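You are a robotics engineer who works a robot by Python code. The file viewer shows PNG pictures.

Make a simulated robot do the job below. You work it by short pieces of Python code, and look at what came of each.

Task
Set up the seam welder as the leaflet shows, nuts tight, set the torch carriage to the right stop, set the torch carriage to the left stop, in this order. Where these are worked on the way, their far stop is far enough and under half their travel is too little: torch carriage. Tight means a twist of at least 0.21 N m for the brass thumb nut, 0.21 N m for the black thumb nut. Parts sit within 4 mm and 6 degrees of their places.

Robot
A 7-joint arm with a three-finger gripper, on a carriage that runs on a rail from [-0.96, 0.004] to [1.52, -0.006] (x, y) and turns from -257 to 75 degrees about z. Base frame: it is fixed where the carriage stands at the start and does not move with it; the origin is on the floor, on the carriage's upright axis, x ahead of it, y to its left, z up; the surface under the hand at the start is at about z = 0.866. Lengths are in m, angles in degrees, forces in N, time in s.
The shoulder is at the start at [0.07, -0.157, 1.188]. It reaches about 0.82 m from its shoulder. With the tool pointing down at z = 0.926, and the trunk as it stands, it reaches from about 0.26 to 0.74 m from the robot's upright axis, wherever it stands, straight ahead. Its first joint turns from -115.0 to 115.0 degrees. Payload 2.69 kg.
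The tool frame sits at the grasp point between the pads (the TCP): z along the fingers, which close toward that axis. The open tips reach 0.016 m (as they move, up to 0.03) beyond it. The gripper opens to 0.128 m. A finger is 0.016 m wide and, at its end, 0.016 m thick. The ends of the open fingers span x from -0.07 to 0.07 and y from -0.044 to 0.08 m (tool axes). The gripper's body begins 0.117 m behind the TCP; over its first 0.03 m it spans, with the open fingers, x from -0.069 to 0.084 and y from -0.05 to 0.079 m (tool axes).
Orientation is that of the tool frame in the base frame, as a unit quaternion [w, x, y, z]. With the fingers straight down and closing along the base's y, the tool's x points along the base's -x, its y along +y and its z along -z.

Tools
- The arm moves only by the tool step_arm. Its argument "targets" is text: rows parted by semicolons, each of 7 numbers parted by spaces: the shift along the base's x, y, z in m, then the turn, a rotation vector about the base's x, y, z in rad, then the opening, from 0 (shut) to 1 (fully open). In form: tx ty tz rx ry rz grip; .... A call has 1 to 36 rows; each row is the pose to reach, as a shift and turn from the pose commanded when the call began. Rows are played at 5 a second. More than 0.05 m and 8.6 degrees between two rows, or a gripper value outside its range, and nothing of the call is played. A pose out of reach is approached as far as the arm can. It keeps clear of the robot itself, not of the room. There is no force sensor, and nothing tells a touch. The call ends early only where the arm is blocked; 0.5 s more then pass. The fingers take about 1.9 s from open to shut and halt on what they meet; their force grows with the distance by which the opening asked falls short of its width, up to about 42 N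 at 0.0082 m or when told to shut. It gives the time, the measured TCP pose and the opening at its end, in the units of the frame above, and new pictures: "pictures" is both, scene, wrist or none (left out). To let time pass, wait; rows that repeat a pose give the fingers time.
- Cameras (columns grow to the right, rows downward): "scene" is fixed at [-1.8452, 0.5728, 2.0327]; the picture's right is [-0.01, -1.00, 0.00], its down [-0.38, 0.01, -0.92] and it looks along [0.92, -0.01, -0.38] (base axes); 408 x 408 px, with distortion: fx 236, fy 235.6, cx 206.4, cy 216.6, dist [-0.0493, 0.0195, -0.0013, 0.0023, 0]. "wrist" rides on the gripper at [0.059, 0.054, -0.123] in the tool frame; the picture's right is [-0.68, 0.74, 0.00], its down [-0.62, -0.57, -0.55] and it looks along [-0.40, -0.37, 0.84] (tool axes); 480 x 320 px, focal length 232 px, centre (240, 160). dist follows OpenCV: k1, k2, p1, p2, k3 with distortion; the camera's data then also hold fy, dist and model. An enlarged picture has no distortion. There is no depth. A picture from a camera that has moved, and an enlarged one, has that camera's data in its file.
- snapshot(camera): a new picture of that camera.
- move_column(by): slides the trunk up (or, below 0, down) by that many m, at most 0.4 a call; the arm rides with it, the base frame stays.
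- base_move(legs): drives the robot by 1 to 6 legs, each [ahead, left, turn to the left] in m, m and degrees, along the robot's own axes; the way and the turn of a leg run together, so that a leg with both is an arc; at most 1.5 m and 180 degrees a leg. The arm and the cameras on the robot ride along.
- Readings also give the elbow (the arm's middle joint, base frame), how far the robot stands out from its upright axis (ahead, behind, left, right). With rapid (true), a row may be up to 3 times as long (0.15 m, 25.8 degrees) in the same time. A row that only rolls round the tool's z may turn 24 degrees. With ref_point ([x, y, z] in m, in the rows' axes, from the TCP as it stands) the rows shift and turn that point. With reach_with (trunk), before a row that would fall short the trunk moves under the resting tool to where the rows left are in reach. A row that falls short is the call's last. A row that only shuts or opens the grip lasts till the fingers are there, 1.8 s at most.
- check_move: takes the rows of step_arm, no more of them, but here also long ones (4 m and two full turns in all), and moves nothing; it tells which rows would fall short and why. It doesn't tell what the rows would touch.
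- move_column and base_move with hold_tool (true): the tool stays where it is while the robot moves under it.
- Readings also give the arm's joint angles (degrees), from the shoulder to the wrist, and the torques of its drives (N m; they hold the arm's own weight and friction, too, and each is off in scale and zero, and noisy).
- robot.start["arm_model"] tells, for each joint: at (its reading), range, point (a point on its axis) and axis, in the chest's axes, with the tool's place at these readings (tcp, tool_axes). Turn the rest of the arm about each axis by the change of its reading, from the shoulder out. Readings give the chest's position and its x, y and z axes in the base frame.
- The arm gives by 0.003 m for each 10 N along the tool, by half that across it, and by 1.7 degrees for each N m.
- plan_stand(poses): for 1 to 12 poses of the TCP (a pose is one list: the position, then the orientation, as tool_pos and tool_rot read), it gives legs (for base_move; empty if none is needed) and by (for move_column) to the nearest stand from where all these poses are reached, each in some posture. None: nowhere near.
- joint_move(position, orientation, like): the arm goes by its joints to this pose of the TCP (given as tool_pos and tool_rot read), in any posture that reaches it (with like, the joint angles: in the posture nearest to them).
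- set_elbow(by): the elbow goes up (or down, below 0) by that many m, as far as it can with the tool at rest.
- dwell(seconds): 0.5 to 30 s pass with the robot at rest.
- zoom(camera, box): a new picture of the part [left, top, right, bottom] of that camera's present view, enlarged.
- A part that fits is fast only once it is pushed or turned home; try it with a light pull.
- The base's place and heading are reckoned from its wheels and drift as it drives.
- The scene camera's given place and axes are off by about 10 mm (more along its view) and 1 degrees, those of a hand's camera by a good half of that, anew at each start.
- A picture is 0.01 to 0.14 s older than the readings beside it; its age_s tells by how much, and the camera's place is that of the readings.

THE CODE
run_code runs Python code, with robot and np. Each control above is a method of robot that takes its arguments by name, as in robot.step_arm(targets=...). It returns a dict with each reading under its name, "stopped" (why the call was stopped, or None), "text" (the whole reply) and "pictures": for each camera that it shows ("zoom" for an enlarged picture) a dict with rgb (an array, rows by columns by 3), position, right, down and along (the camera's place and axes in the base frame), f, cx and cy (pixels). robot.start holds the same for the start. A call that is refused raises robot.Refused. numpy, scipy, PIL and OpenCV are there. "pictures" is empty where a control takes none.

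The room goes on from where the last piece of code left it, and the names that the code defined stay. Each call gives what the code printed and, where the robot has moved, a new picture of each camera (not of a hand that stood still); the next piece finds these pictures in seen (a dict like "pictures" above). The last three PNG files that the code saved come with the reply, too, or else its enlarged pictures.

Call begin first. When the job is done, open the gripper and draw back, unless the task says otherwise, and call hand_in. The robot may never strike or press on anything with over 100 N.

Request:
begin()

```text
The code runs in /workdir/runs/start0.
time: 0.0
tool_pos: [-0.0303, -0.461, 1.1696]
tool_rot: [0.0, 0.0, 1.0, 0.0]
gripper_width: 0.1281
joint angles: [86.4, 21.8, 10.6, 96.5, -25.3, 86.7, -133.5]
joint torques: [-0.28, 0.29, -9.35, -5.32, -0.03, -0.09, 0.09]
elbow: [0.0419, -0.2404, 1.4837]
trunk travel left (down, up): [-0.825, 0.165]
robot x, y, heading: [-0.0024, -0.0003, -0.1]
stands out: [1.731, 1.17, 0.221, 0.52]
chest position: [-0.0002, -0.0, 1.207]
chest axes: [[1.0, 0.0, 0.0], [0.0, 1.0, 0.0], [0.0, 0.0, 1.0]]
at 0 s; pictures: scene, wrist
```

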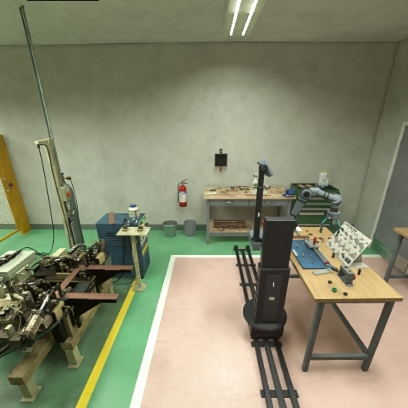

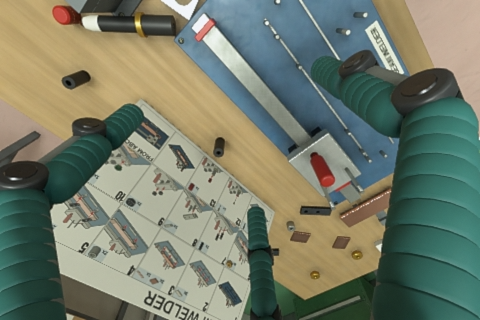

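```python
s=robot.start
for k,v in s.items():
    if k!='pictures': print(k,':',v)
for c,p in s['pictures'].items():
    print(c,{k:(v if k!='rgb' else v.shape) for k,v in p.items()})
r=robot.zoom(camera='scene',box=[280,190,408,318])
r=robot.zoom(camera='wrist',box=[20,90,280,320])
print(r['text'])
```

```text
stopped : None
text : time: 0.0
tool_pos: [-0.0303, -0.461, 1.1696]
tool_rot: [0.0, 0.0, 1.0, 0.0]
gripper_width: 0.1281
joint angles: [86.4, 21.8, 10.6, 96.5, -25.3, 86.7, -133.5]
joint torques: [-0.28, 0.29, -9.35, -5.32, -0.03, -0.09, 0.09]
elbow: [0.0419, -0.2404, 1.4837]
trunk travel left (down, up): [-0.825, 0.165]
robot x, y, heading: [-0.0024, -0.0003, -0.1]
stands out: [1.731, 1.17, 0.221, 0.52]
chest position: [-0.0002, -0.0, 1.207]
chest axes: [[1.0, 0.0, 0.0], [0.0, 1.0, 0.0], [0.0, 0.0, 1.0]]
time : 0.0
tool_pos : [-0.0303, -0.461, 1.1696]
tool_rot : [0.0, 0.0, 1.0, 0.0]
gripper_width : 0.1281
joint angles : [86.4, 21.8, 10.6, 96.5, -25.3, 86.7, -133.5]
joint torques : [-0.28, 0.29, -9.35, -5.32, -0.03, -0.09, 0.09]
elbow : [0.0419, -0.2404, 1.4837]
trunk travel left (down, up) : [-0.825, 0.165]
robot x, y, heading : [-0.0024, -0.0003, -0.1]
stands out : [1.731, 1.17, 0.221, 0.52]
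chest position : [-0.0002, -0.0, 1.207]
chest axes : [[1.0, 0.0, 0.0], [0.0, 1.0, 0.0], [0.0, 0.0, 1.0]]
arm_model : {'at': [86.45, 21.76, 10.55, 96.51, -25.28, 86.71, -133.48], 'range': [[-112.0, 112.0], [-135.0, 135.0], [-18.0, 155.0], [2.0, 147.0], [-164.0, 164.0], [-164.0, 164.0], [-172.0, 172.0]], 'point': [[0.06, 0.0, -0.1], [0.0697, -0.1567, -0.02], [0.0697, -0.1567, 0.0], [0.0425, -0.2394, 0.2759], [0.017, -0.317, 0.2876], [-0.0303, -0.4609, 0.2411], [-0.0303, -0.4609, 0.1711]], 'axis': [[0.0, 0.0, -1.0], [0.0, 0.0, -1.0], [0.9499, -0.3125, 0.0], [0.9499, -0.3125, 0.0], [-0.2987, -0.9081, -0.2933], [0.6283, -0.5959, -0.5002], [0.0, 0.0001, -1.0]], 'slides': [False, False, False, False, False, False, False], 'tcp': [-0.0303, -0.4609, -0.0389], 'tool_axes': [[-1.0, 0.0, 0.0], [0.0, 1.0, 0.0001], [0.0, 0.0001, -1.0]]}
scene {'position': array([-1.8452,  0.5728,  2.0327]), 'right': array([-0.0136, -0.9999,  0.    ]), 'down': array([-0.3841,  0.0052, -0.9233]), 'along': array([ 0.9232, -0.0126, -0.3841]), 'f': 236.0, 'cx': 206.4, 'cy': 216.6, 'fy': 235.6, 'dist': array([-0.0493,  0.0195, -0.0013,  0.0023,  0.    ]), 'model': 'radial', 'age_s': 0.058, 'rgb': (408, 408, 3)}
wrist {'position': array([-0.0879, -0.406 ,  1.2934]), 'right': array([ 6.761e-01,  7.368e-01, -4.000e-04]), 'down': array([ 0.6161, -0.565 ,  0.5488]), 'along': array([ 0.4042, -0.3713, -0.8359]), 'f': 232.4, 'cx': 240.0, 'cy': 160.0, 'age_s': 0.034, 'rgb': (320, 480, 3)}
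1.39 times; it has an f, cx and cy of its own
at 0 s; pictures: 002_zoom.png, 003_zoom.png
```

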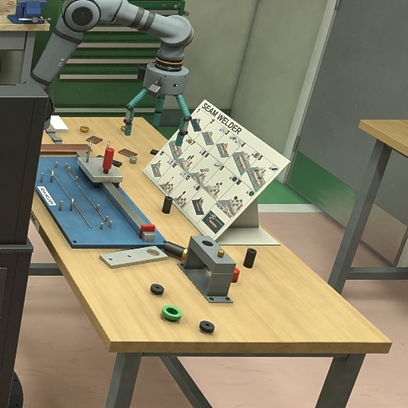

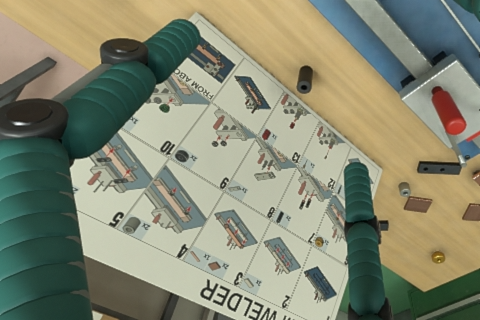

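```python
import numpy as np, cv2
from PIL import Image, ImageDraw
from scipy.spatial.transform import Rotation as Rot
np.set_printoptions(precision=4,suppress=True,linewidth=160)
ZT=0.866
def ray(p,u,v):
    if 'dist' in p and p.get('dist') is not None and np.any(p['dist']):
        K=np.array([[p['f'],0,p['cx']],[0,p.get('fy',p['f']),p['cy']],[0,0,1]])
        x,y=cv2.undistortPoints(np.array([[[u,v]]],float),K,np.array(p['dist']))[0,0]
    else:
        x=(u-p['cx'])/p['f']; y=(v-p['cy'])/p.get('fy',p['f'])
    d=np.array(p['along'])+x*np.array(p['right'])+y*np.array(p['down'])
    return np.array(p['position']),d/np.linalg.norm(d)
def onz(p,u,v,z=ZT):
    o,d=ray(p,u,v); return o+d*(z-o[2])/d[2]
def tri(obs):
    A=np.zeros((3,3));b=np.zeros(3)
    for p,u,v in obs:
        o,d=ray(p,u,v);M=np.eye(3)-np.outer(d,d);A+=M;b+=M@o
    X=np.linalg.solve(A,b)
    return X,[round(float(np.linalg.norm(np.cross(X-ray(*o)[0],ray(*o)[1]))),4) for o in obs]
def proj(p,X):
    d=np.array(X)-p['position'];z=d@p['along']
    return np.array([p['cx']+p['f']*(d@p['right'])/z,p['cy']+p.get('fy',p['f'])*(d@p['down'])/z])
W0=robot.start['pictures']['wrist'];S0=robot.start['pictures']['scene']
zs=robot.zoom(camera='scene',box=[280,190,408,318])['pictures']['zoom']
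print({k:v for k,v in zs.items() if k!='rgb'})
print('leaflet bl', onz(W0,140,98), onz(W0,248,195))
print(onz(zs,143,170),onz(zs,215,243))
print('table corners',onz(W0,305,300),onz(zs,112,343),onz(zs,390,343))
print(tri([(W0,140,98),(zs,215,243)]))
print(tri([(W0,248,195),(zs,143,170)]))
for n,uv in dict(plate_corner=(177,40),red=(322,170),torchend=(65,15),sp1=(76,80),sp2=(219,147),brass=(315,274),brass2=(357,254)).items(): print(n,onz(W0,*uv))
```

```text
{'position': array([-1.8452,  0.5728,  2.0327]), 'right': array([-0.0136, -0.9999,  0.    ]), 'down': array([-0.3841,  0.0052, -0.9233]), 'along': array([ 0.9232, -0.0126, -0.3841]), 'f': 725.2, 'cx': -227.1, 'cy': 84.5, 'age_s': 0.058}
leaflet bl [-0.1101 -0.64    0.866 ] [ 0.2073 -0.6506  0.866 ]
[ 0.2162 -0.6633  0.866 ] [-0.1905 -0.6639  0.866 ]
table corners [ 0.7277 -0.8335  0.866 ] [-0.5694 -0.2096  0.866 ] [-0.5779 -0.8366  0.866 ]
(array([-0.1198, -0.694 ,  0.8104]), [0.0216, 0.0216])
(array([ 0.2001, -0.6493,  0.8751]), [0.0039, 0.0039])
plate_corner [-0.125  -0.5127  0.866 ]
red [ 0.2642 -0.4774  0.866 ]
torchend [-0.2654 -0.6141  0.866 ]
sp1 [-0.2068 -0.6967  0.866 ]
sp2 [ 0.0643 -0.6064  0.866 ]
brass [ 0.6093 -0.7157  0.866 ]
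brass2 [ 0.6037 -0.5653  0.866 ]
at 0 s; pictures: 004_zoom.png
```

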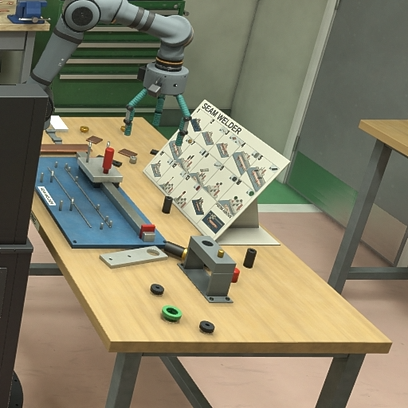

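```python
def q2R(q): return Rot.from_quat([q[1],q[2],q[3],q[0]]).as_matrix()
def R2q(R):
    x,y,z,w=Rot.from_matrix(R).as_quat(); return [float(w),float(x),float(y),float(z)]
Rt0=q2R(robot.start['tool_rot'])
CAM_R=Rt0.T@np.array([W0['right'],W0['down'],W0['along']]).T   # cam axes in tool
CAM_T=Rt0.T@(W0['position']-np.array(robot.start['tool_pos']))
U,_,Vt=np.linalg.svd(CAM_R);CAM_R=U@Vt
print(CAM_R,CAM_T)
class St: pass
st=St(); st.p=np.array(robot.start['tool_pos']); st.R=Rt0.copy(); st.g=1.0; st.r=robot.start
def upd(r,sync=False):
    st.r=r; st.mp=np.array(r['tool_pos']); st.mR=q2R(r['tool_rot'])
    if sync: st.p=st.mp.copy(); st.R=st.mR.copy()
upd(robot.start)
def show(r=None):
    r=r or st.r
    e=Rot.from_matrix(st.mR@st.R.T).as_rotvec()*57.3
    print('t',r['time'],'pos',r['tool_pos'],'err',(st.mp-st.p).round(4),e.round(1),'w',r['gripper_width'],'q',r['joint angles'],'stop',r['stopped'])
def mkrows(way,step=0.04,astep=7.5):
    rows=[];p=st.p.copy();R=st.R.copy();g=st.g
    for w in way:
        p1=np.array(w[0],float) if w[0] is not None else p
        R1=w[1] if len(w)>1 and w[1] is not None else R
        g1=w[2] if len(w)>2 and w[2] is not None else g
        rv=Rot.from_matrix(R1@R.T).as_rotvec()
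        n=max(1,int(np.ceil(np.linalg.norm(p1-p)/step-1e-9)),int(np.ceil(np.degrees(np.linalg.norm(rv))/astep-1e-9)))
        for i in range(1,n+1):
            rows.append((p+(p1-p)*i/n,Rot.from_rotvec(rv*i/n).as_matrix()@R,g1))
        p,R,g=p1,R1,g1
    return rows
def fmt(rows):
    return '; '.join(' '.join('%.5f'%x for x in [*(p-st.p),*Rot.from_matrix(R@st.R.T).as_rotvec(),g]) for p,R,g in rows)
def play(rows,quiet=False,**kw):
    for i in range(0,len(rows),36):
        ch=rows[i:i+36]
        r=robot.step_arm(targets=fmt(ch),**kw)
        st.p,st.R,st.g=ch[-1][0].copy(),ch[-1][1].copy(),ch[-1][2]
        upd(r)
        if r['stopped']:
            print('STOPPED',r['text']); upd(r,True); break
    if not quiet: show()
    return r
def go(p=None,R=None,g=None,step=0.04,astep=7.5,quiet=False,**kw):
    return play(mkrows([(p,R,g)],step,astep),quiet,**kw)
def chk(p=None,R=None):
    r=robot.check_move(targets=fmt([(np.array(p) if p is not None else st.p,R if R is not None else st.R,st.g)])); print(r['text']); return r
def camlook(cpos,target,down_hint):
    a=np.array(target,float)-cpos;a/=np.linalg.norm(a)
    d=np.array(down_hint,float);d-=a*(d@a);d/=np.linalg.norm(d)
    Rc=np.array([np.cross(d,a),d,a]).T
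    R=Rc@CAM_R.T
    return np.array(cpos)-R@CAM_T,R
def snap(cam='wrist'): return robot.snapshot(camera=cam)['pictures'][cam]
def zm(box,cam='wrist'): return robot.zoom(camera=cam,box=[int(round(b)) for b in box])['pictures']['zoom']
def save(img,name,rot=0,scale=1):
    if isinstance(img,dict): img=img['rgb']
    im=Image.fromarray(np.ascontiguousarray(np.rot90(img,rot)).astype(np.uint8))
    if scale!=1: im=im.resize((int(im.width*scale),int(im.height*scale)),Image.LANCZOS)
    im.save(name)
p,R=camlook(np.array([0.04,-0.50,1.22]),[0.04,-0.72,0.94],[0,0,1])
print(p,R); chk(p,R)
```

```text
[[-0.6761 -0.6161 -0.4042]
 [ 0.7368 -0.565  -0.3713]
 [ 0.0004 -0.5488  0.8359]] [ 0.0576  0.055  -0.1238]
[ 0.0385 -0.5898  1.1034] [[-0.6761  0.7368  0.0004]
 [ 0.7341  0.6737 -0.0849]
 [-0.0628 -0.0571 -0.9964]]
every row is in reach
at 0 s; pictures: scene, wrist
```

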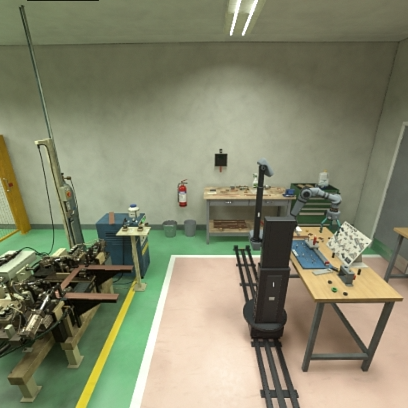

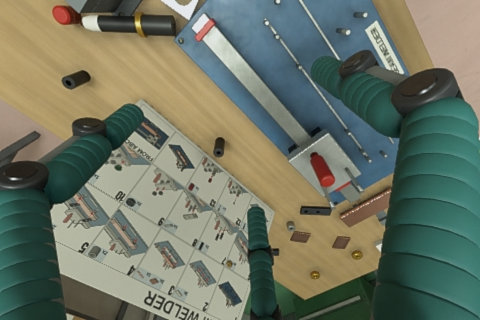

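```python
go(p,R)
w=snap(); save(w,'a.png',2,2)
```

```text
t 1.9 pos [0.0381, -0.5895, 1.1031] err [-0.0004  0.0003 -0.0003] [ 0.3 -0.1 -0.2] w 0.1281 q [74.4, 24.4, 34.2, 75.3, -21.2, 78.0, -73.5] stop None
at 2 s; pictures: scene, wrist, a.png
```

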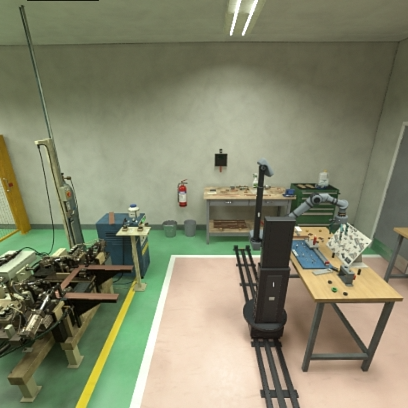

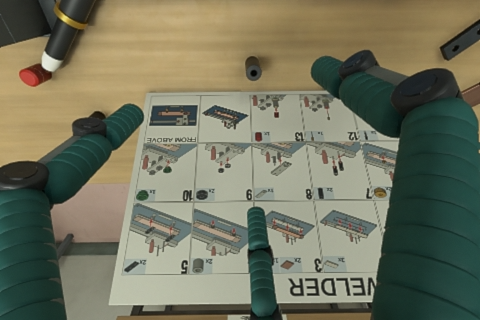

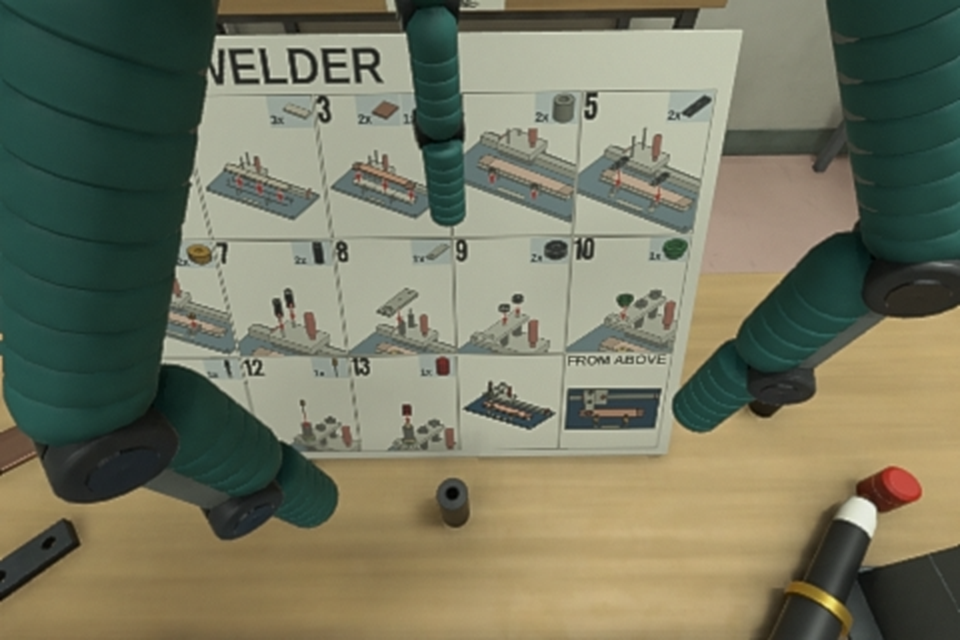

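```python
def mosaic(imgs,cols,name,rot=0):
    ims=[np.rot90(i['rgb'] if isinstance(i,dict) else i,rot) for i in imgs]
    h=max(i.shape[0] for i in ims);w=max(i.shape[1] for i in ims)
    rows=(len(ims)+cols-1)//cols
    M=np.zeros((h*rows,w*cols,3),np.uint8)
    for k,i in enumerate(ims): M[(k//cols)*h:(k//cols)*h+i.shape[0],(k%cols)*w:(k%cols)*w+i.shape[1]]=i
    Image.fromarray(M).save(name)
wA=w
a=zm([135,88,215,148]);b=zm([190,88,270,148])
print(a['rgb'].shape)
c=zm([125,140,215,205]);d=zm([180,140,270,205])
mosaic([b,a,d,c],2,'a.png',2)
go(st.p+[0.11,0,0])
w=snap(); save(w,'b.png',2,2); wB=w
```

```text
(320, 480, 3)
t 3.1 pos [0.1455, -0.5892, 1.0982] err [-0.003   0.0006 -0.0052] [ 0.   0.1 -0.1] w 0.1281 q [65.3, 21.9, 34.7, 75.1, -22.1, 77.1, -61.4] stop None
at 3 s; pictures: scene, wrist, a.png, b.png
```

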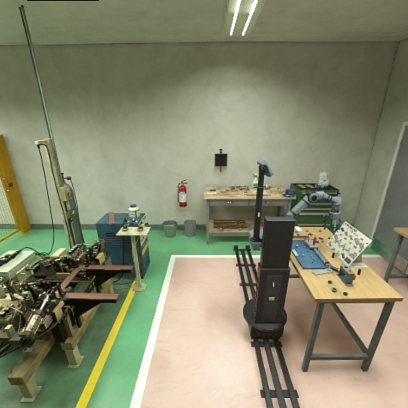

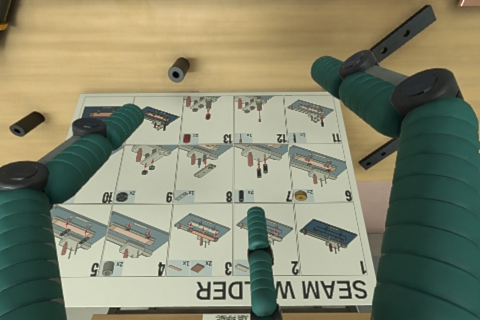

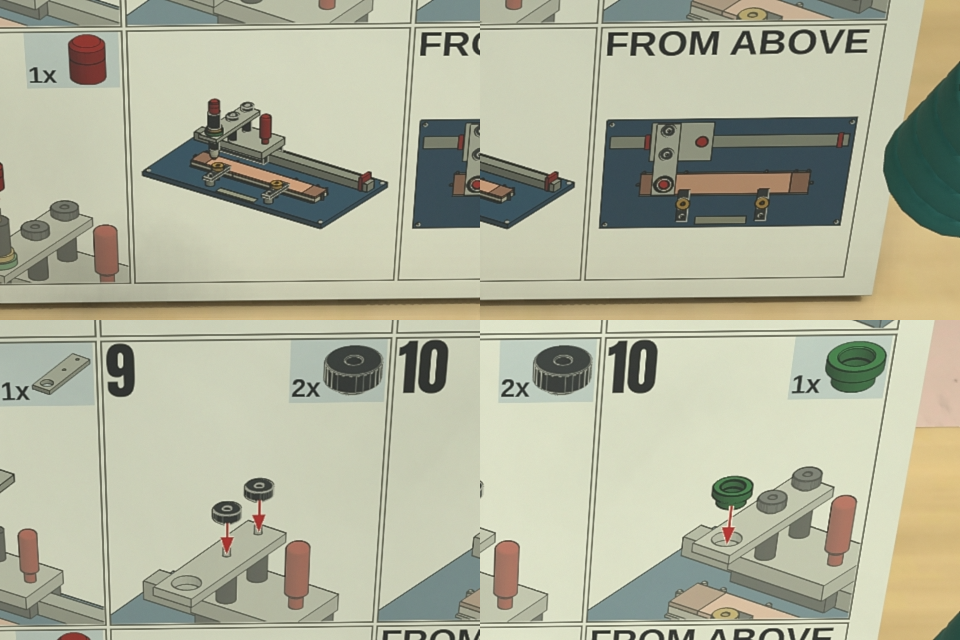

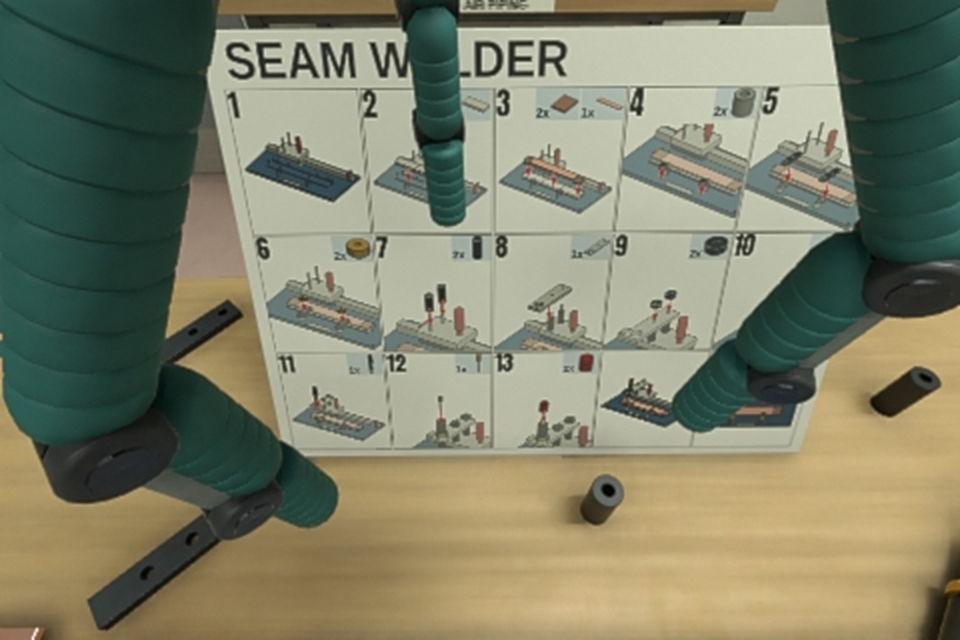

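```python
print(st.r['text'])
def zc(u,v,wd=80): return zm([u-wd/2,v-wd/3,u+wd/2,v+wd/3])
P={}
P[1]=zc(332,238,100);P[3]=zc(200,240,108);P[4]=zc(138,240,108);P[6]=zc(320,173,90)
mosaic([P[1],P[3],P[4],P[6]],2,'a.png',2)
P[7]=zc(262,173,90);P[8]=zc(205,173,90);P[11]=zc(312,120,80);P[12]=zc(258,120,80)
mosaic([P[7],P[8],P[11],P[12]],2,'b.png',2)
P[13]=zc(207,120,80)
save(P[13],'c.png',2,2)
```

```text
time: 3.1
tool_pos: [0.1455, -0.5892, 1.0982]
tool_rot: [0.016, 0.403, 0.914, -0.039]
gripper_width: 0.1281
joint angles: [65.3, 21.9, 34.7, 75.1, -22.1, 77.1, -61.4]
joint torques: [0.12, 0.3, -14.06, -5.27, 0.13, -0.24, 0.05]
elbow: [0.1362, -0.3364, 1.4255]
joints allow a turn about the tool's z of: [250.0, -120.0]
trunk travel left (down, up): [-0.825, 0.165]
robot x, y, heading: [-0.0025, -0.0003, -0.1]
stands out: [1.731, 1.17, 0.221, 0.672]
chest position: [-0.0012, 0.0004, 1.2075]
chest axes: [[1.0, -0.0001, 0.0006], [0.0001, 1.0, -0.0001], [-0.0006, 0.0001, 1.0]]
at 3 s; pictures: a.png, b.png, c.png
```

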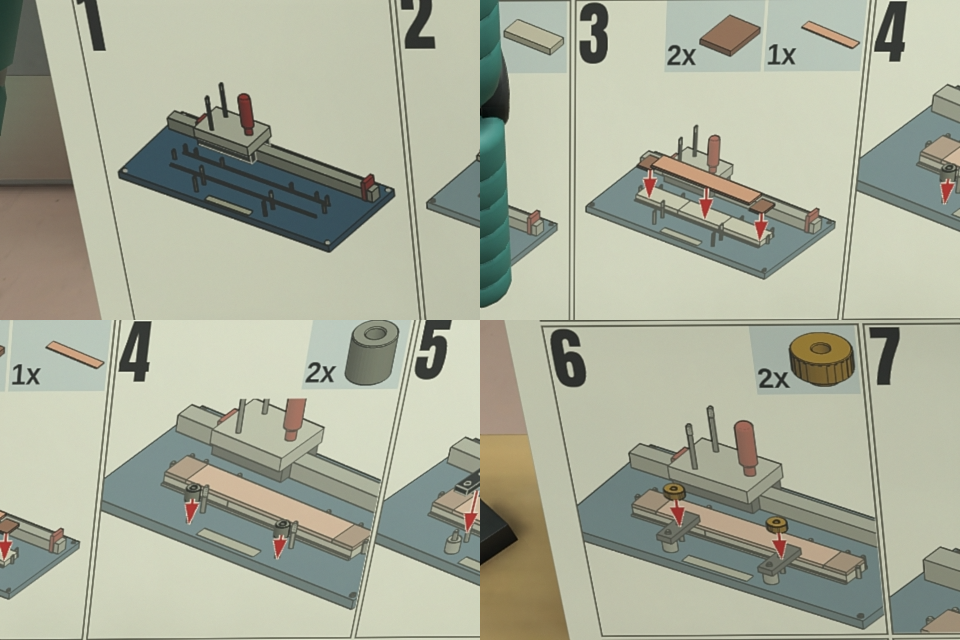

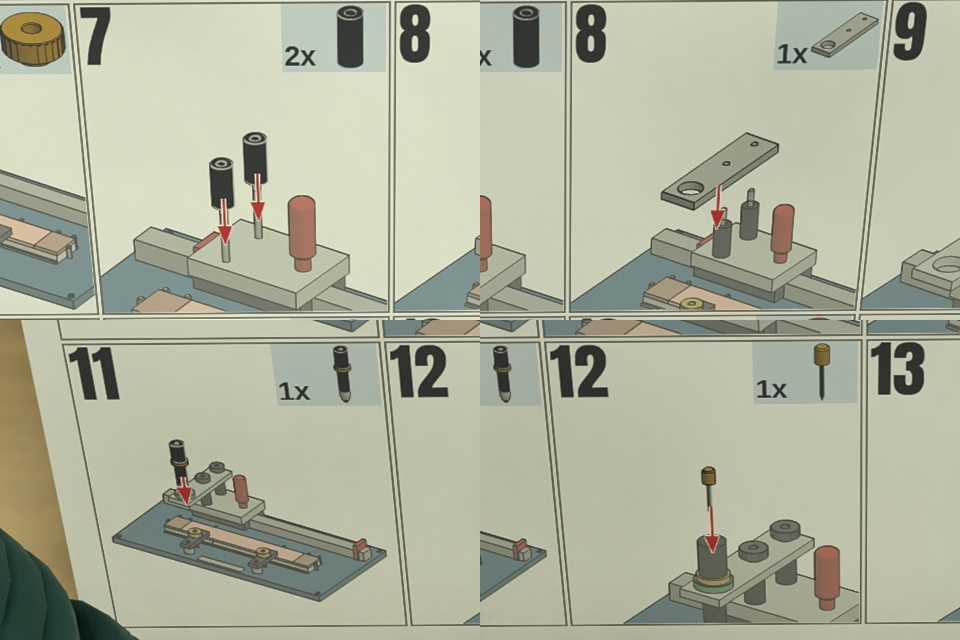

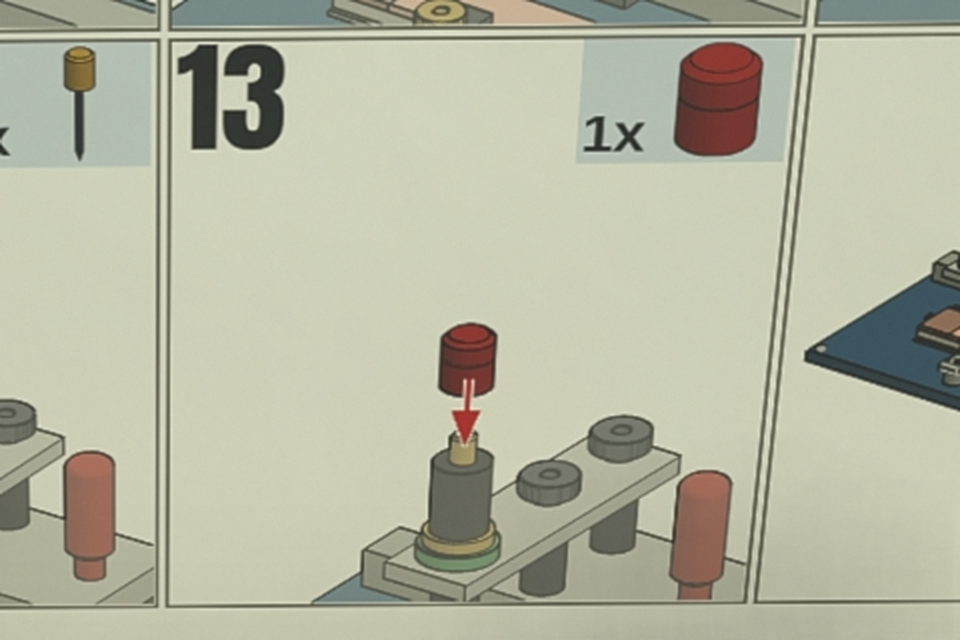

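```python
r=robot.dwell(seconds=0.5);upd(r);show()
go(st.p+[-0.07,0,0])
w=snap()
save(w,'b.png',2,2)
```

```text
t 3.7 pos [0.1459, -0.5892, 1.0981] err [-0.0026  0.0006 -0.0053] [ 0.1 -0.1  0. ] w 0.1281 q [65.4, 21.9, 34.7, 75.1, -22.0, 77.1, -61.5] stop None
t 4.5 pos [0.0771, -0.5926, 1.1003] err [-0.0014 -0.0028 -0.0031] [ 0.1 -0.3  0. ] w 0.1281 q [71.0, 23.8, 34.3, 75.6, -21.1, 77.2, -69.5] stop None
at 4 s; pictures: scene, wrist, b.png
```

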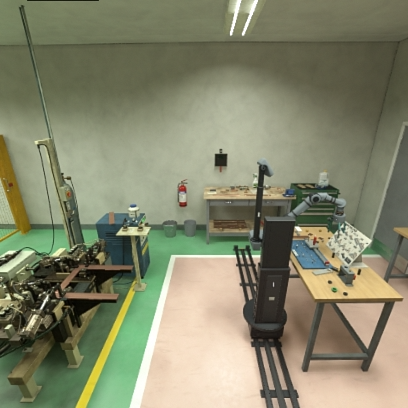

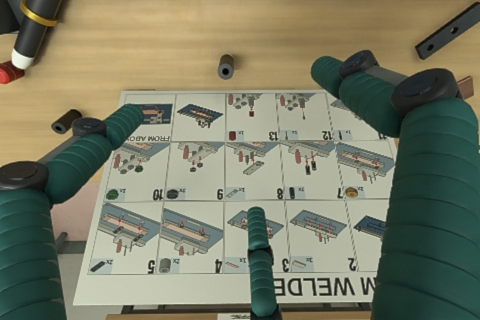

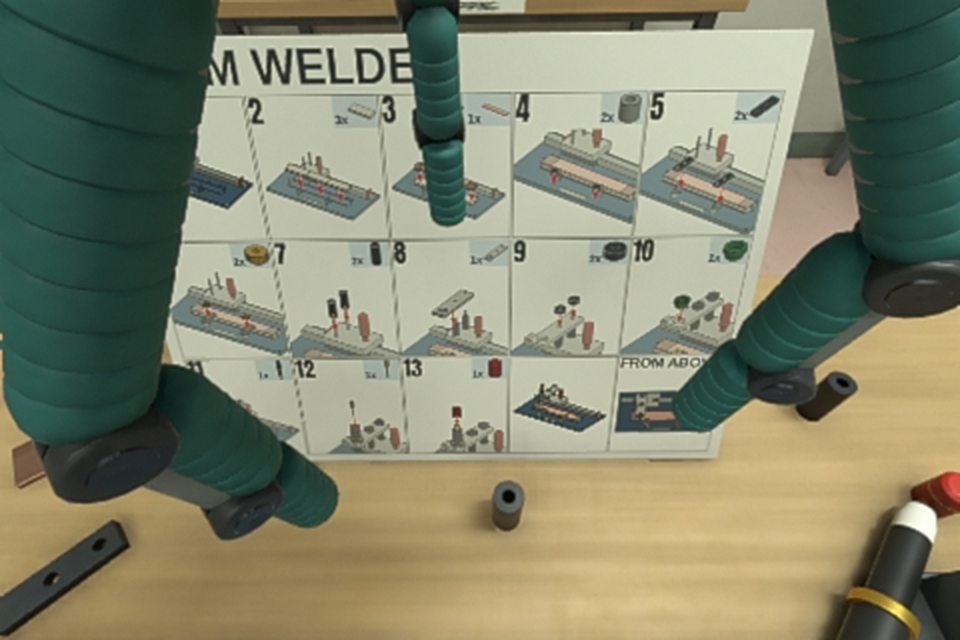

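```python
P[2]=zc(318,232,90);P[5]=zc(125,232,96);P['5b']=zc(125,228,64);P['2b']=zc(318,225,64)
mosaic([P[2],P[5],P['2b'],P['5b']],2,'a.png',2)
print(st.r['text'])
for d in ([0,0,0],[0,0,0.02],[0,0.03,0],[0,0.03,0.02],[0,0,0],[-0.03,0,0]):
    go(st.p+d)
```

```text
time: 4.5
tool_pos: [0.0771, -0.5926, 1.1003]
tool_rot: [0.019, 0.402, 0.915, -0.037]
gripper_width: 0.1281
joint angles: [71.0, 23.8, 34.3, 75.6, -21.1, 77.2, -69.5]
joint torques: [-0.04, 0.18, -13.8, -6.15, -0.09, -0.13, 0.13]
elbow: [0.0959, -0.3374, 1.4275]
joints allow a turn about the tool's z of: [260.0, -110.0]
trunk travel left (down, up): [-0.825, 0.165]
robot x, y, heading: [-0.0024, -0.0003, -0.1]
stands out: [1.731, 1.17, 0.221, 0.675]
chest position: [-0.0004, -0.0013, 1.2076]
chest axes: [[1.0, 0.0001, -0.0002], [-0.0001, 1.0, -0.0001], [0.0002, 0.0001, 1.0]]
t 4.8 pos [0.0767, -0.5928, 1.1002] err [-0.0018 -0.003  -0.0032] [ 0.2 -0.1  0. ] w 0.1281 q [70.9, 23.8, 34.3, 75.5, -21.3, 77.2, -69.3] stop None
t 5.5 pos [0.0754, -0.5921, 1.1196] err [-0.0031 -0.0023 -0.0038] [ 0.1 -0.   0. ] w 0.1281 q [72.0, 22.5, 33.0, 72.9, -23.1, 81.9, -70.7] stop None
t 6.8 pos [0.0789, -0.5597, 1.1218] err [ 0.0004  0.0001 -0.0016] [ 0.1 -0.   0. ] w 0.1281 q [69.2, 26.3, 26.8, 83.3, -21.1, 76.8, -70.0] stop None
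t 7.6 pos [0.0785, -0.5314, 1.1436] err [ 0.     -0.0016  0.0002] [ 0.1 -0.   0. ] w 0.1281 q [68.1, 28.2, 19.8, 89.3, -21.4, 78.0, -71.1] stop None
t 8.1 pos [0.0796, -0.5308, 1.1435] err [ 0.0011 -0.001   0.0001] [ 0.1 -0.   0. ] w 0.1281 q [68.2, 28.1, 19.9, 89.2, -21.5, 78.1, -71.2] stop None
t 9.4 pos [0.0469, -0.53, 1.1448] err [-0.0016 -0.0002  0.0014] [-0.1 -0.1  0. ] w 0.1281 q [71.2, 28.8, 20.1, 88.8, -21.3, 78.5, -75.2] stop None
at 9 s; pictures: scene, wrist, a.png
```

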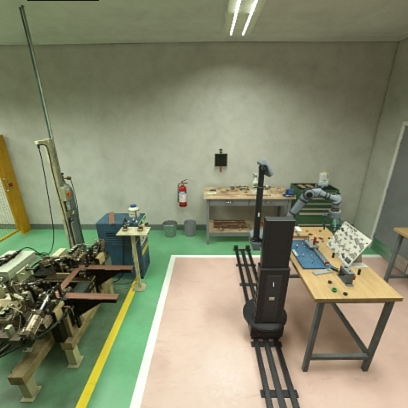

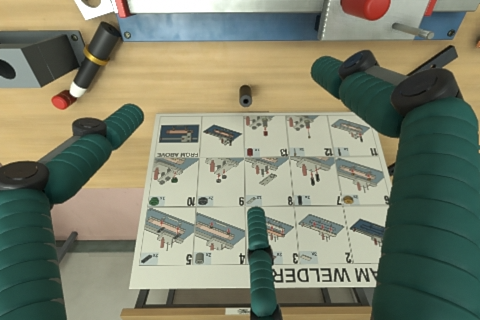

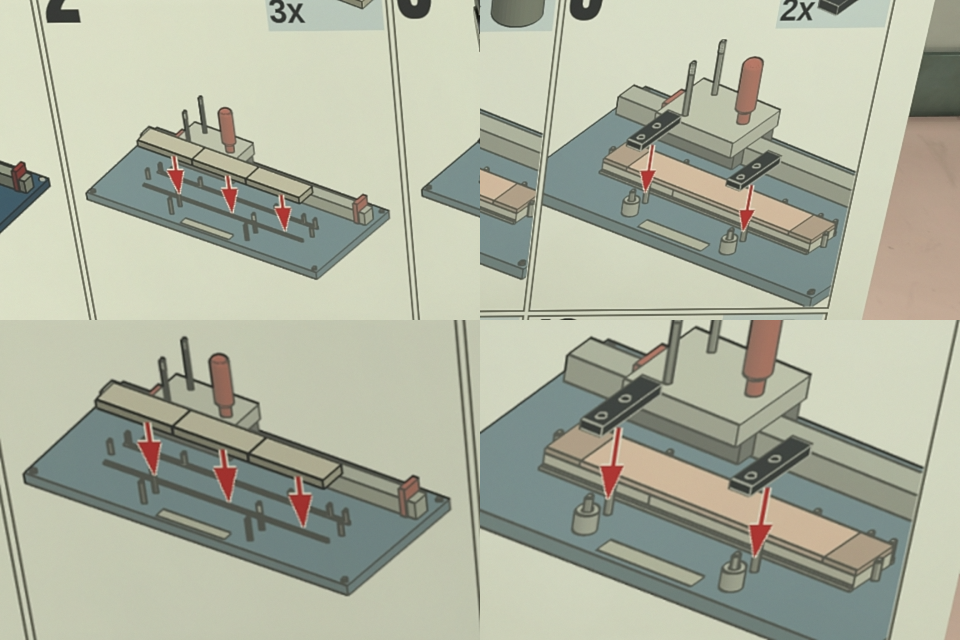

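```python
def topview(x,y,z,hint=(0,-1,0),tilt=0):
    return camlook(np.array([x,y,z]),[x,y-tilt,ZT],hint)
for x in (0.12,-0.3,0.45):
    p,R=topview(x,-0.42,1.27,tilt=0.03); print(p,R[:,2]); chk(p,R)
p,R=topview(0.12,-0.42,1.27,tilt=0.03)
go(p,R); V={}; V['mid']=snap(); save(V['mid'],'a.png',2,2)
```

```text
[ 0.1185 -0.4295  1.1231] [ 0.0004  0.4854 -0.8743]
every row is in reach
[-0.3015 -0.4295  1.1231] [ 0.0004  0.4854 -0.8743]
would fall short: row 1 (row 1: joint 1, 6 at its end (1 is at the shoulder); short by 0.029 m and 3.0 degrees; the last pose is in reach with the trunk moved by 0.1 m; with reach_with the robot looks for a place from which the rows are in reach)
[ 0.4485 -0.4295  1.1231] [ 0.0004  0.4854 -0.8743]
would fall short: row 1 (row 1: joint 6 at its end (1 is at the shoulder); short by 0.052 m and 5.0 degrees; no clear posture reaches the last pose from here; it does with the tool turned by [-11.0, -9.0, -5.0] degrees about the base axes; with reach_with the robot looks for a place from which the rows are in reach)
t 11.6 pos [0.122, -0.4293, 1.125] err [0.0035 0.0002 0.0019] [0.1 0.1 0.1] w 0.1281 q [72.4, 15.6, 33.6, 79.3, -39.3, 118.6, -80.9] stop None
at 12 s; pictures: scene, wrist, a.png
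```

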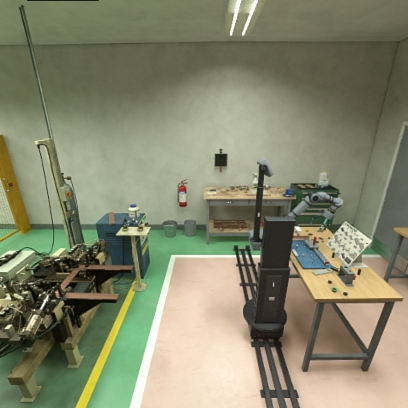

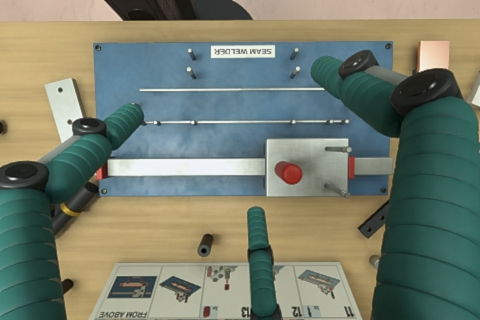

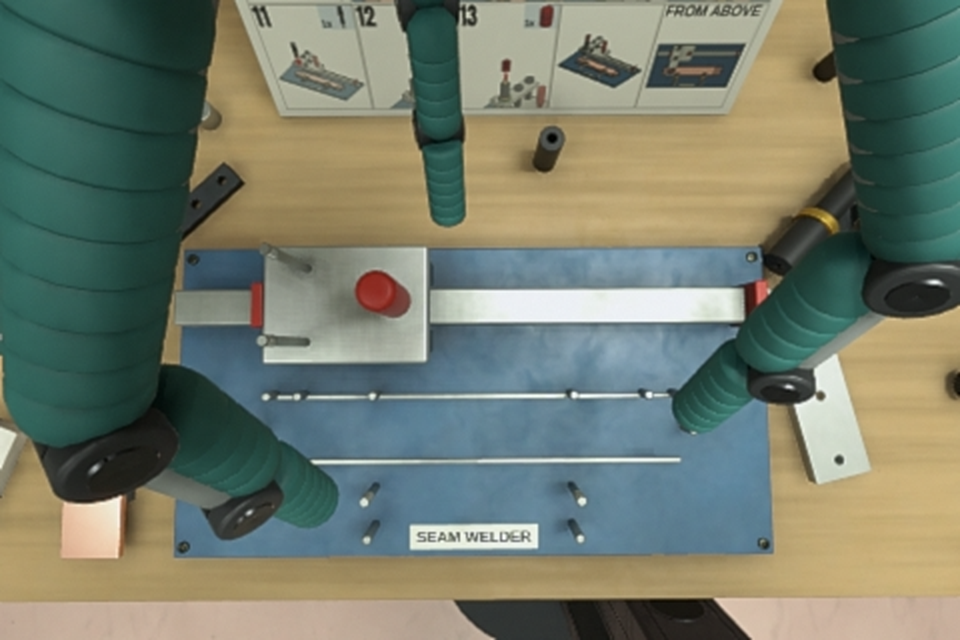

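```python
import time
LOG=[]
def rec(name=None):
    w=snap(); w['cmd']=(st.p.copy(),st.R.copy()); w['meas']=(st.mp.copy(),st.mR.copy()); w['q']=st.r['joint angles']; w['r']=st.r; LOG.append(w)
    if name: V[name]=w
    return w
rec('mid')
p,R=camlook(np.array([0.36,-0.40,1.27]),[0.50,-0.52,ZT],[0.6,-1,0]); print(p,R[:,2]); chk(p,R)
go(p,R); rec('left'); save(V['left'],'a.png',2,2)
```

```text
[ 0.4045 -0.4394  1.1353] [ 0.0308  0.2228 -0.9744]
every row is in reach
t 13.8 pos [0.4039, -0.4399, 1.1342] err [-0.0006 -0.0005 -0.0011] [0.1 0.1 0. ] w 0.1281 q [54.0, 3.1, 40.2, 57.8, -28.3, 112.4, -78.6] stop None
at 14 s; pictures: scene, wrist, a.png
```

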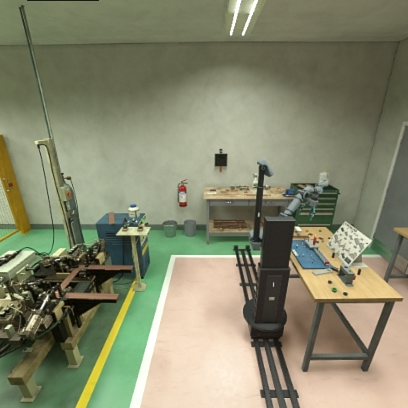

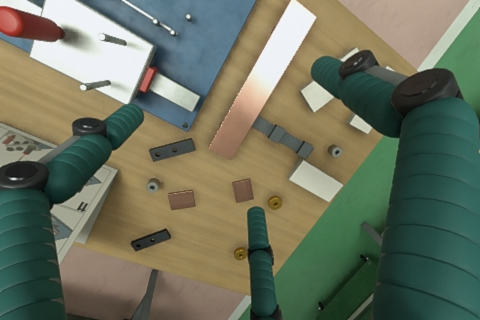

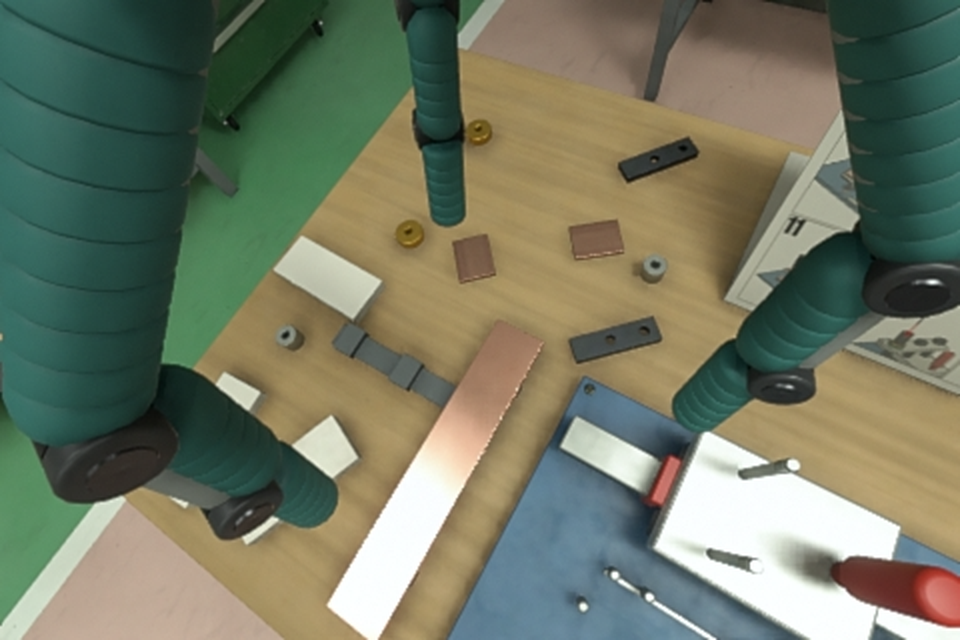

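```python
p,R=camlook(np.array([0.40,-0.33,1.25]),[0.56,-0.38,ZT],[1,-0.5,0]); print(p,R[:,2]); chk(p,R)
go(p,R); rec('left2'); save(V['left2'],'a.png',2,2)
p,R=camlook(np.array([-0.12,-0.40,1.27]),[-0.30,-0.50,ZT],[-0.8,-1,0]); print(p,R[:,2]); chk(p,R)
```

```text
[ 0.4544 -0.3483  1.1145] [-0.1248  0.1396 -0.9823]
every row is in reach
t 15.3 pos [0.4556, -0.3511, 1.1124] err [ 0.0012 -0.0028 -0.0021] [-0.1  0.1 -0.1] w 0.1281 q [45.5, -4.7, 34.3, 73.7, -29.4, 99.5, -88.0] stop None
[-0.1789 -0.4305  1.1386] [-0.0546  0.2316 -0.9713]
every row is in reach
at 15 s; pictures: scene, wrist, a.png
```

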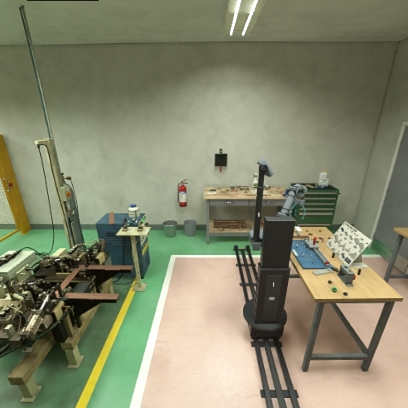

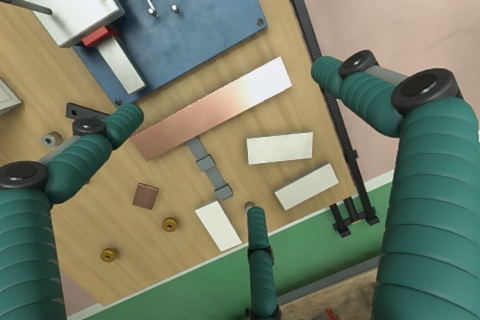

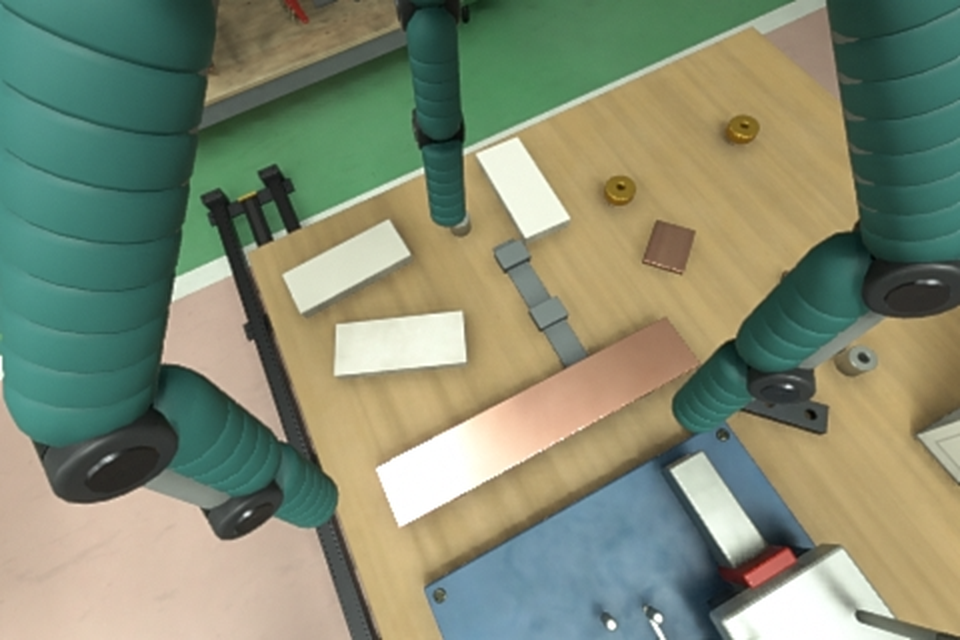

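```python
pm,Rm=camlook(np.array([0.12,-0.38,1.27]),[0.12,-0.50,ZT],[0,-1,0])
go(pm,Rm); rec('mid2')
go(p,R); rec('right'); save(V['right'],'a.png',2,2)
```

```text
t 18.2 pos [0.1179, -0.4209, 1.1264] err [-0.0006 -0.0003 -0.0021] [-0.   0.   0.3] w 0.1281 q [70.8, 18.1, 19.4, 96.9, -29.0, 96.4, -71.1] stop None
t 20.6 pos [-0.1814, -0.4295, 1.1382] err [-0.0025  0.001  -0.0004] [ 0.2  0.1 -0. ] w 0.1281 q [93.6, 28.8, 28.5, 78.4, -40.8, 99.8, -64.1] stop None
at 21 s; pictures: scene, wrist, a.png
```

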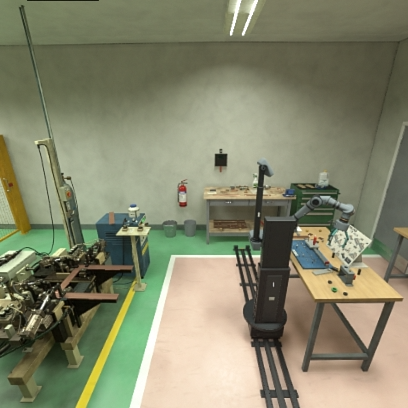

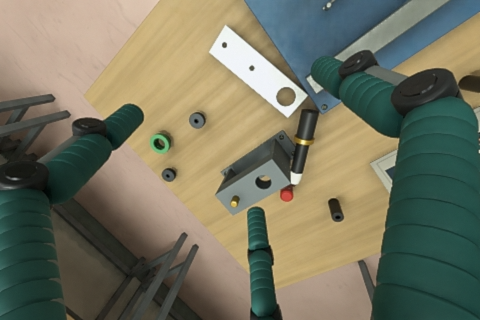

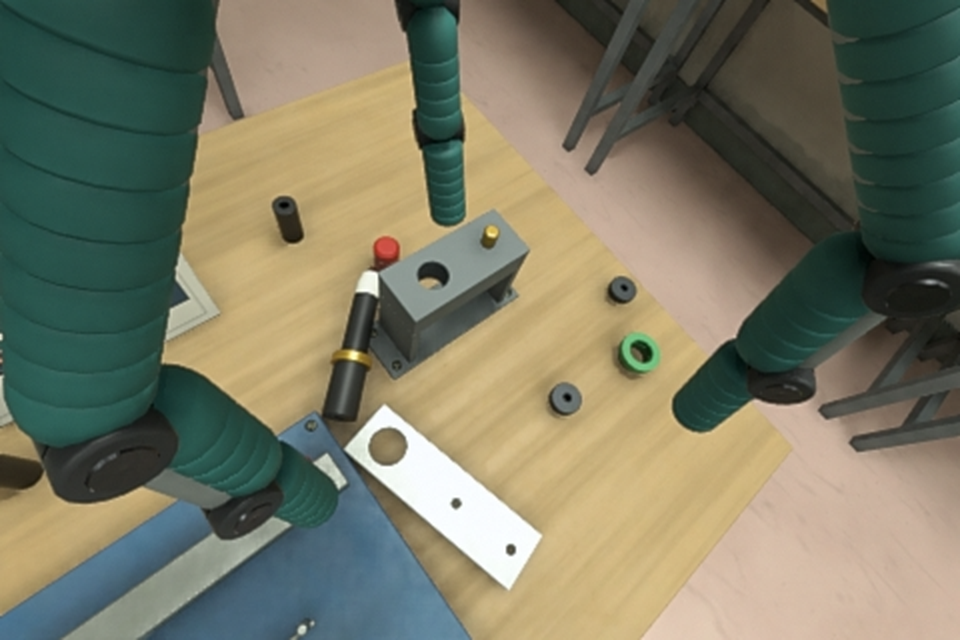

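```python
t=time.time()
z=zm([160,100,320,207]); print({k:v for k,v in z.items() if k!='rgb'},time.time()-t)
z=zm([120,80,240,160]); print({k:v for k,v in z.items() if k!='rgb'},time.time()-t)
z=zm([240,160,360,240]); print({k:v for k,v in z.items() if k!='rgb'},time.time()-t)
print({k:v for k,v in V['right'].items() if k in('position','right','down','along','f','cx','cy')})
def hires(box=(0,0,480,320),s=4,name=None):
    tw,th=480//s,320//s
    l,t,r_,b=box
    nx=int(np.ceil((r_-l)/tw));ny=int(np.ceil((b-t)/th))
    l=int(max(0,min(l,480-nx*tw)));t=int(max(0,min(t,320-ny*th)))
    M=np.zeros((ny*320,nx*480,3),np.uint8);first=None
    for j in range(ny):
        for i in range(nx):
            z=zm([l+i*tw,t+j*th,l+(i+1)*tw,t+(j+1)*th])
            M[j*320:(j+1)*320,i*480:(i+1)*480]=z['rgb']
            if first is None: first=z
    w=dict(first);w['rgb']=M;w['s']=s;w['l']=l;w['t']=t
    w['cmd']=(st.p.copy(),st.R.copy()); w['meas']=(st.mp.copy(),st.mR.copy()); w['q']=st.r['joint angles']; w['r']=st.r
    if name: V[name]=w
    return w
t=time.time(); h=hires((120,0,360,240),4,'rightH'); print(time.time()-t); save(h,'a.png')
```

```text
{'position': array([-0.1222, -0.3962,  1.2698]), 'right': array([ 0.7659, -0.6131, -0.194 ]), 'down': array([-0.5043, -0.7599,  0.4102]), 'along': array([-0.3988, -0.2163, -0.8911]), 'f': 695.2, 'cx': 240.0, 'cy': 179.4, 'age_s': 0.024} 0.5783114433288574
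{'position': array([-0.1222, -0.3962,  1.2698]), 'right': array([ 0.7659, -0.6131, -0.194 ]), 'down': array([-0.5043, -0.7599,  0.4102]), 'along': array([-0.3988, -0.2163, -0.8911]), 'f': 929.8, 'cx': 480.0, 'cy': 320.0, 'age_s': 0.024} 0.8721129894256592
{'position': array([-0.1222, -0.3962,  1.2698]), 'right': array([ 0.7659, -0.6131, -0.194 ]), 'down': array([-0.5043, -0.7599,  0.4102]), 'along': array([-0.3988, -0.2163, -0.8911]), 'f': 929.8, 'cx': 0.0, 'cy': 0.0, 'age_s': 0.024} 1.1923527717590332
{'position': array([-0.1222, -0.3962,  1.2698]), 'right': array([ 0.7659, -0.6131, -0.194 ]), 'down': array([-0.5043, -0.7599,  0.4102]), 'along': array([-0.3988, -0.2163, -0.8911]), 'f': 232.4, 'cx': 240.0, 'cy': 160.0}
1.9078161716461182
at 21 s; pictures: a.png
```

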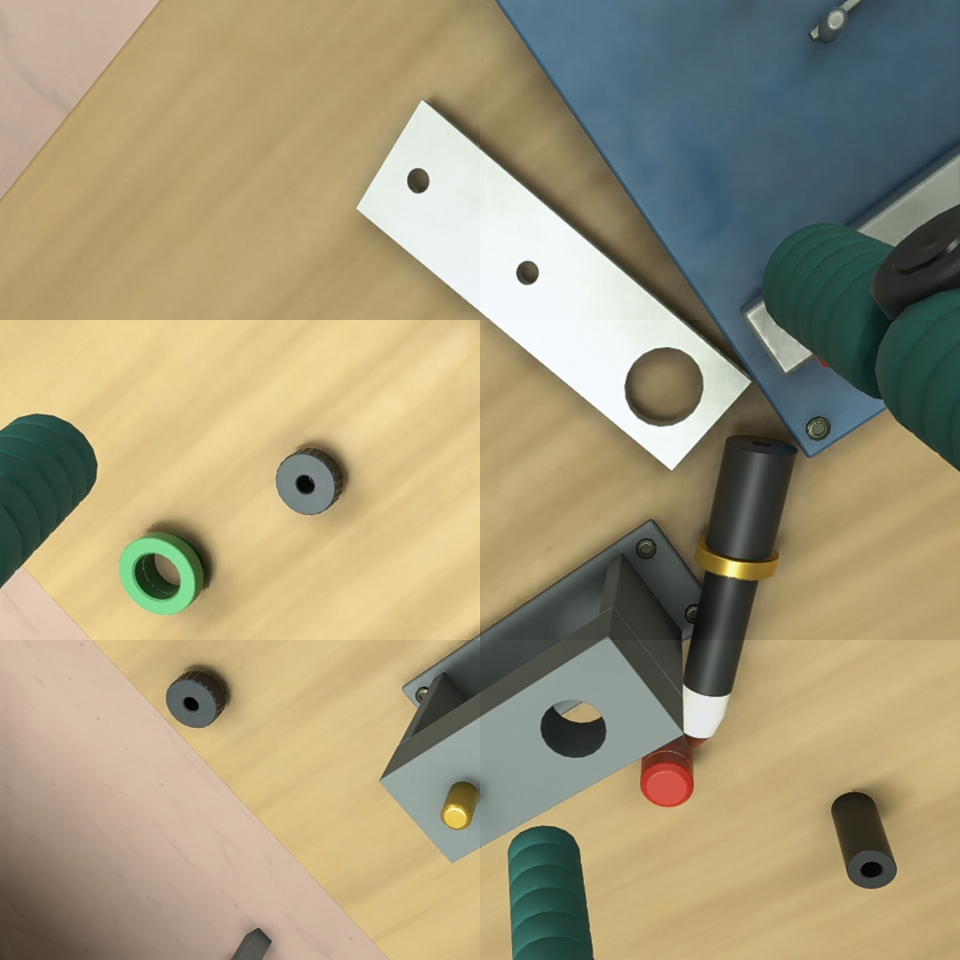

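```python
def Rdown(yaw):
    # yaw 0: tool x=-X, y=+Y ; yaw about base z (deg)
    return Rot.from_euler('z',yaw,degrees=True).as_matrix()@np.diag([-1.,1,-1])
def yawof(R): 
    return np.degrees(np.arctan2(-R[0,1],R[1,1]))
print(yawof(st.R))
CAL=[]
poses=[]
T=np.array([0.10,-0.50,ZT+0.02])
for cp,hint in [((-0.05,-0.38,1.25),(0.3,-1,0)),((0.10,-0.33,1.24),(0,-1,0)),((0.25,-0.38,1.25),(-0.7,-1,0)),((0.30,-0.48,1.25),(-1,-0.2,0)),((0.10,-0.40,1.20),(-0.4,-1,0)),((-0.08,-0.48,1.24),(1,-0.2,0)),((0.12,-0.36,1.32),(0.5,-1,0))]:
    p,R=camlook(np.array(cp),T,hint); poses.append((p,R)); print(p,R[:,2],yawof(R)); chk(p,R)
```

```text
-86.64564270338886
[ 0.002  -0.4221  1.1189] [ 0.2174  0.2592 -0.941 ] -28.52921228276486
every row is in reach
[ 0.0985 -0.3925  1.1067] [ 0.0004  0.1329 -0.9911] -47.71715796140221
every row is in reach
[ 0.1957 -0.421   1.1194] [-0.0525  0.1788 -0.9825] -82.78836773038108
every row is in reach
[ 0.2301 -0.4853  1.1206] [ 0.067   0.0677 -0.9955] -126.31223142072987
every row is in reach
[ 0.0991 -0.4429  1.0592] [ 0.2128  0.2284 -0.95  ] -69.41417810314216
every row is in reach
[-0.0149 -0.4886  1.1083] [-0.0989  0.0651 -0.993 ] 31.210468153840758
every row is in reach
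[ 0.1115 -0.4047  1.18  ] [-0.2964  0.2071 -0.9323] -23.4293032630621
every row is in reach
at 21 s; pictures: scene, wrist
```

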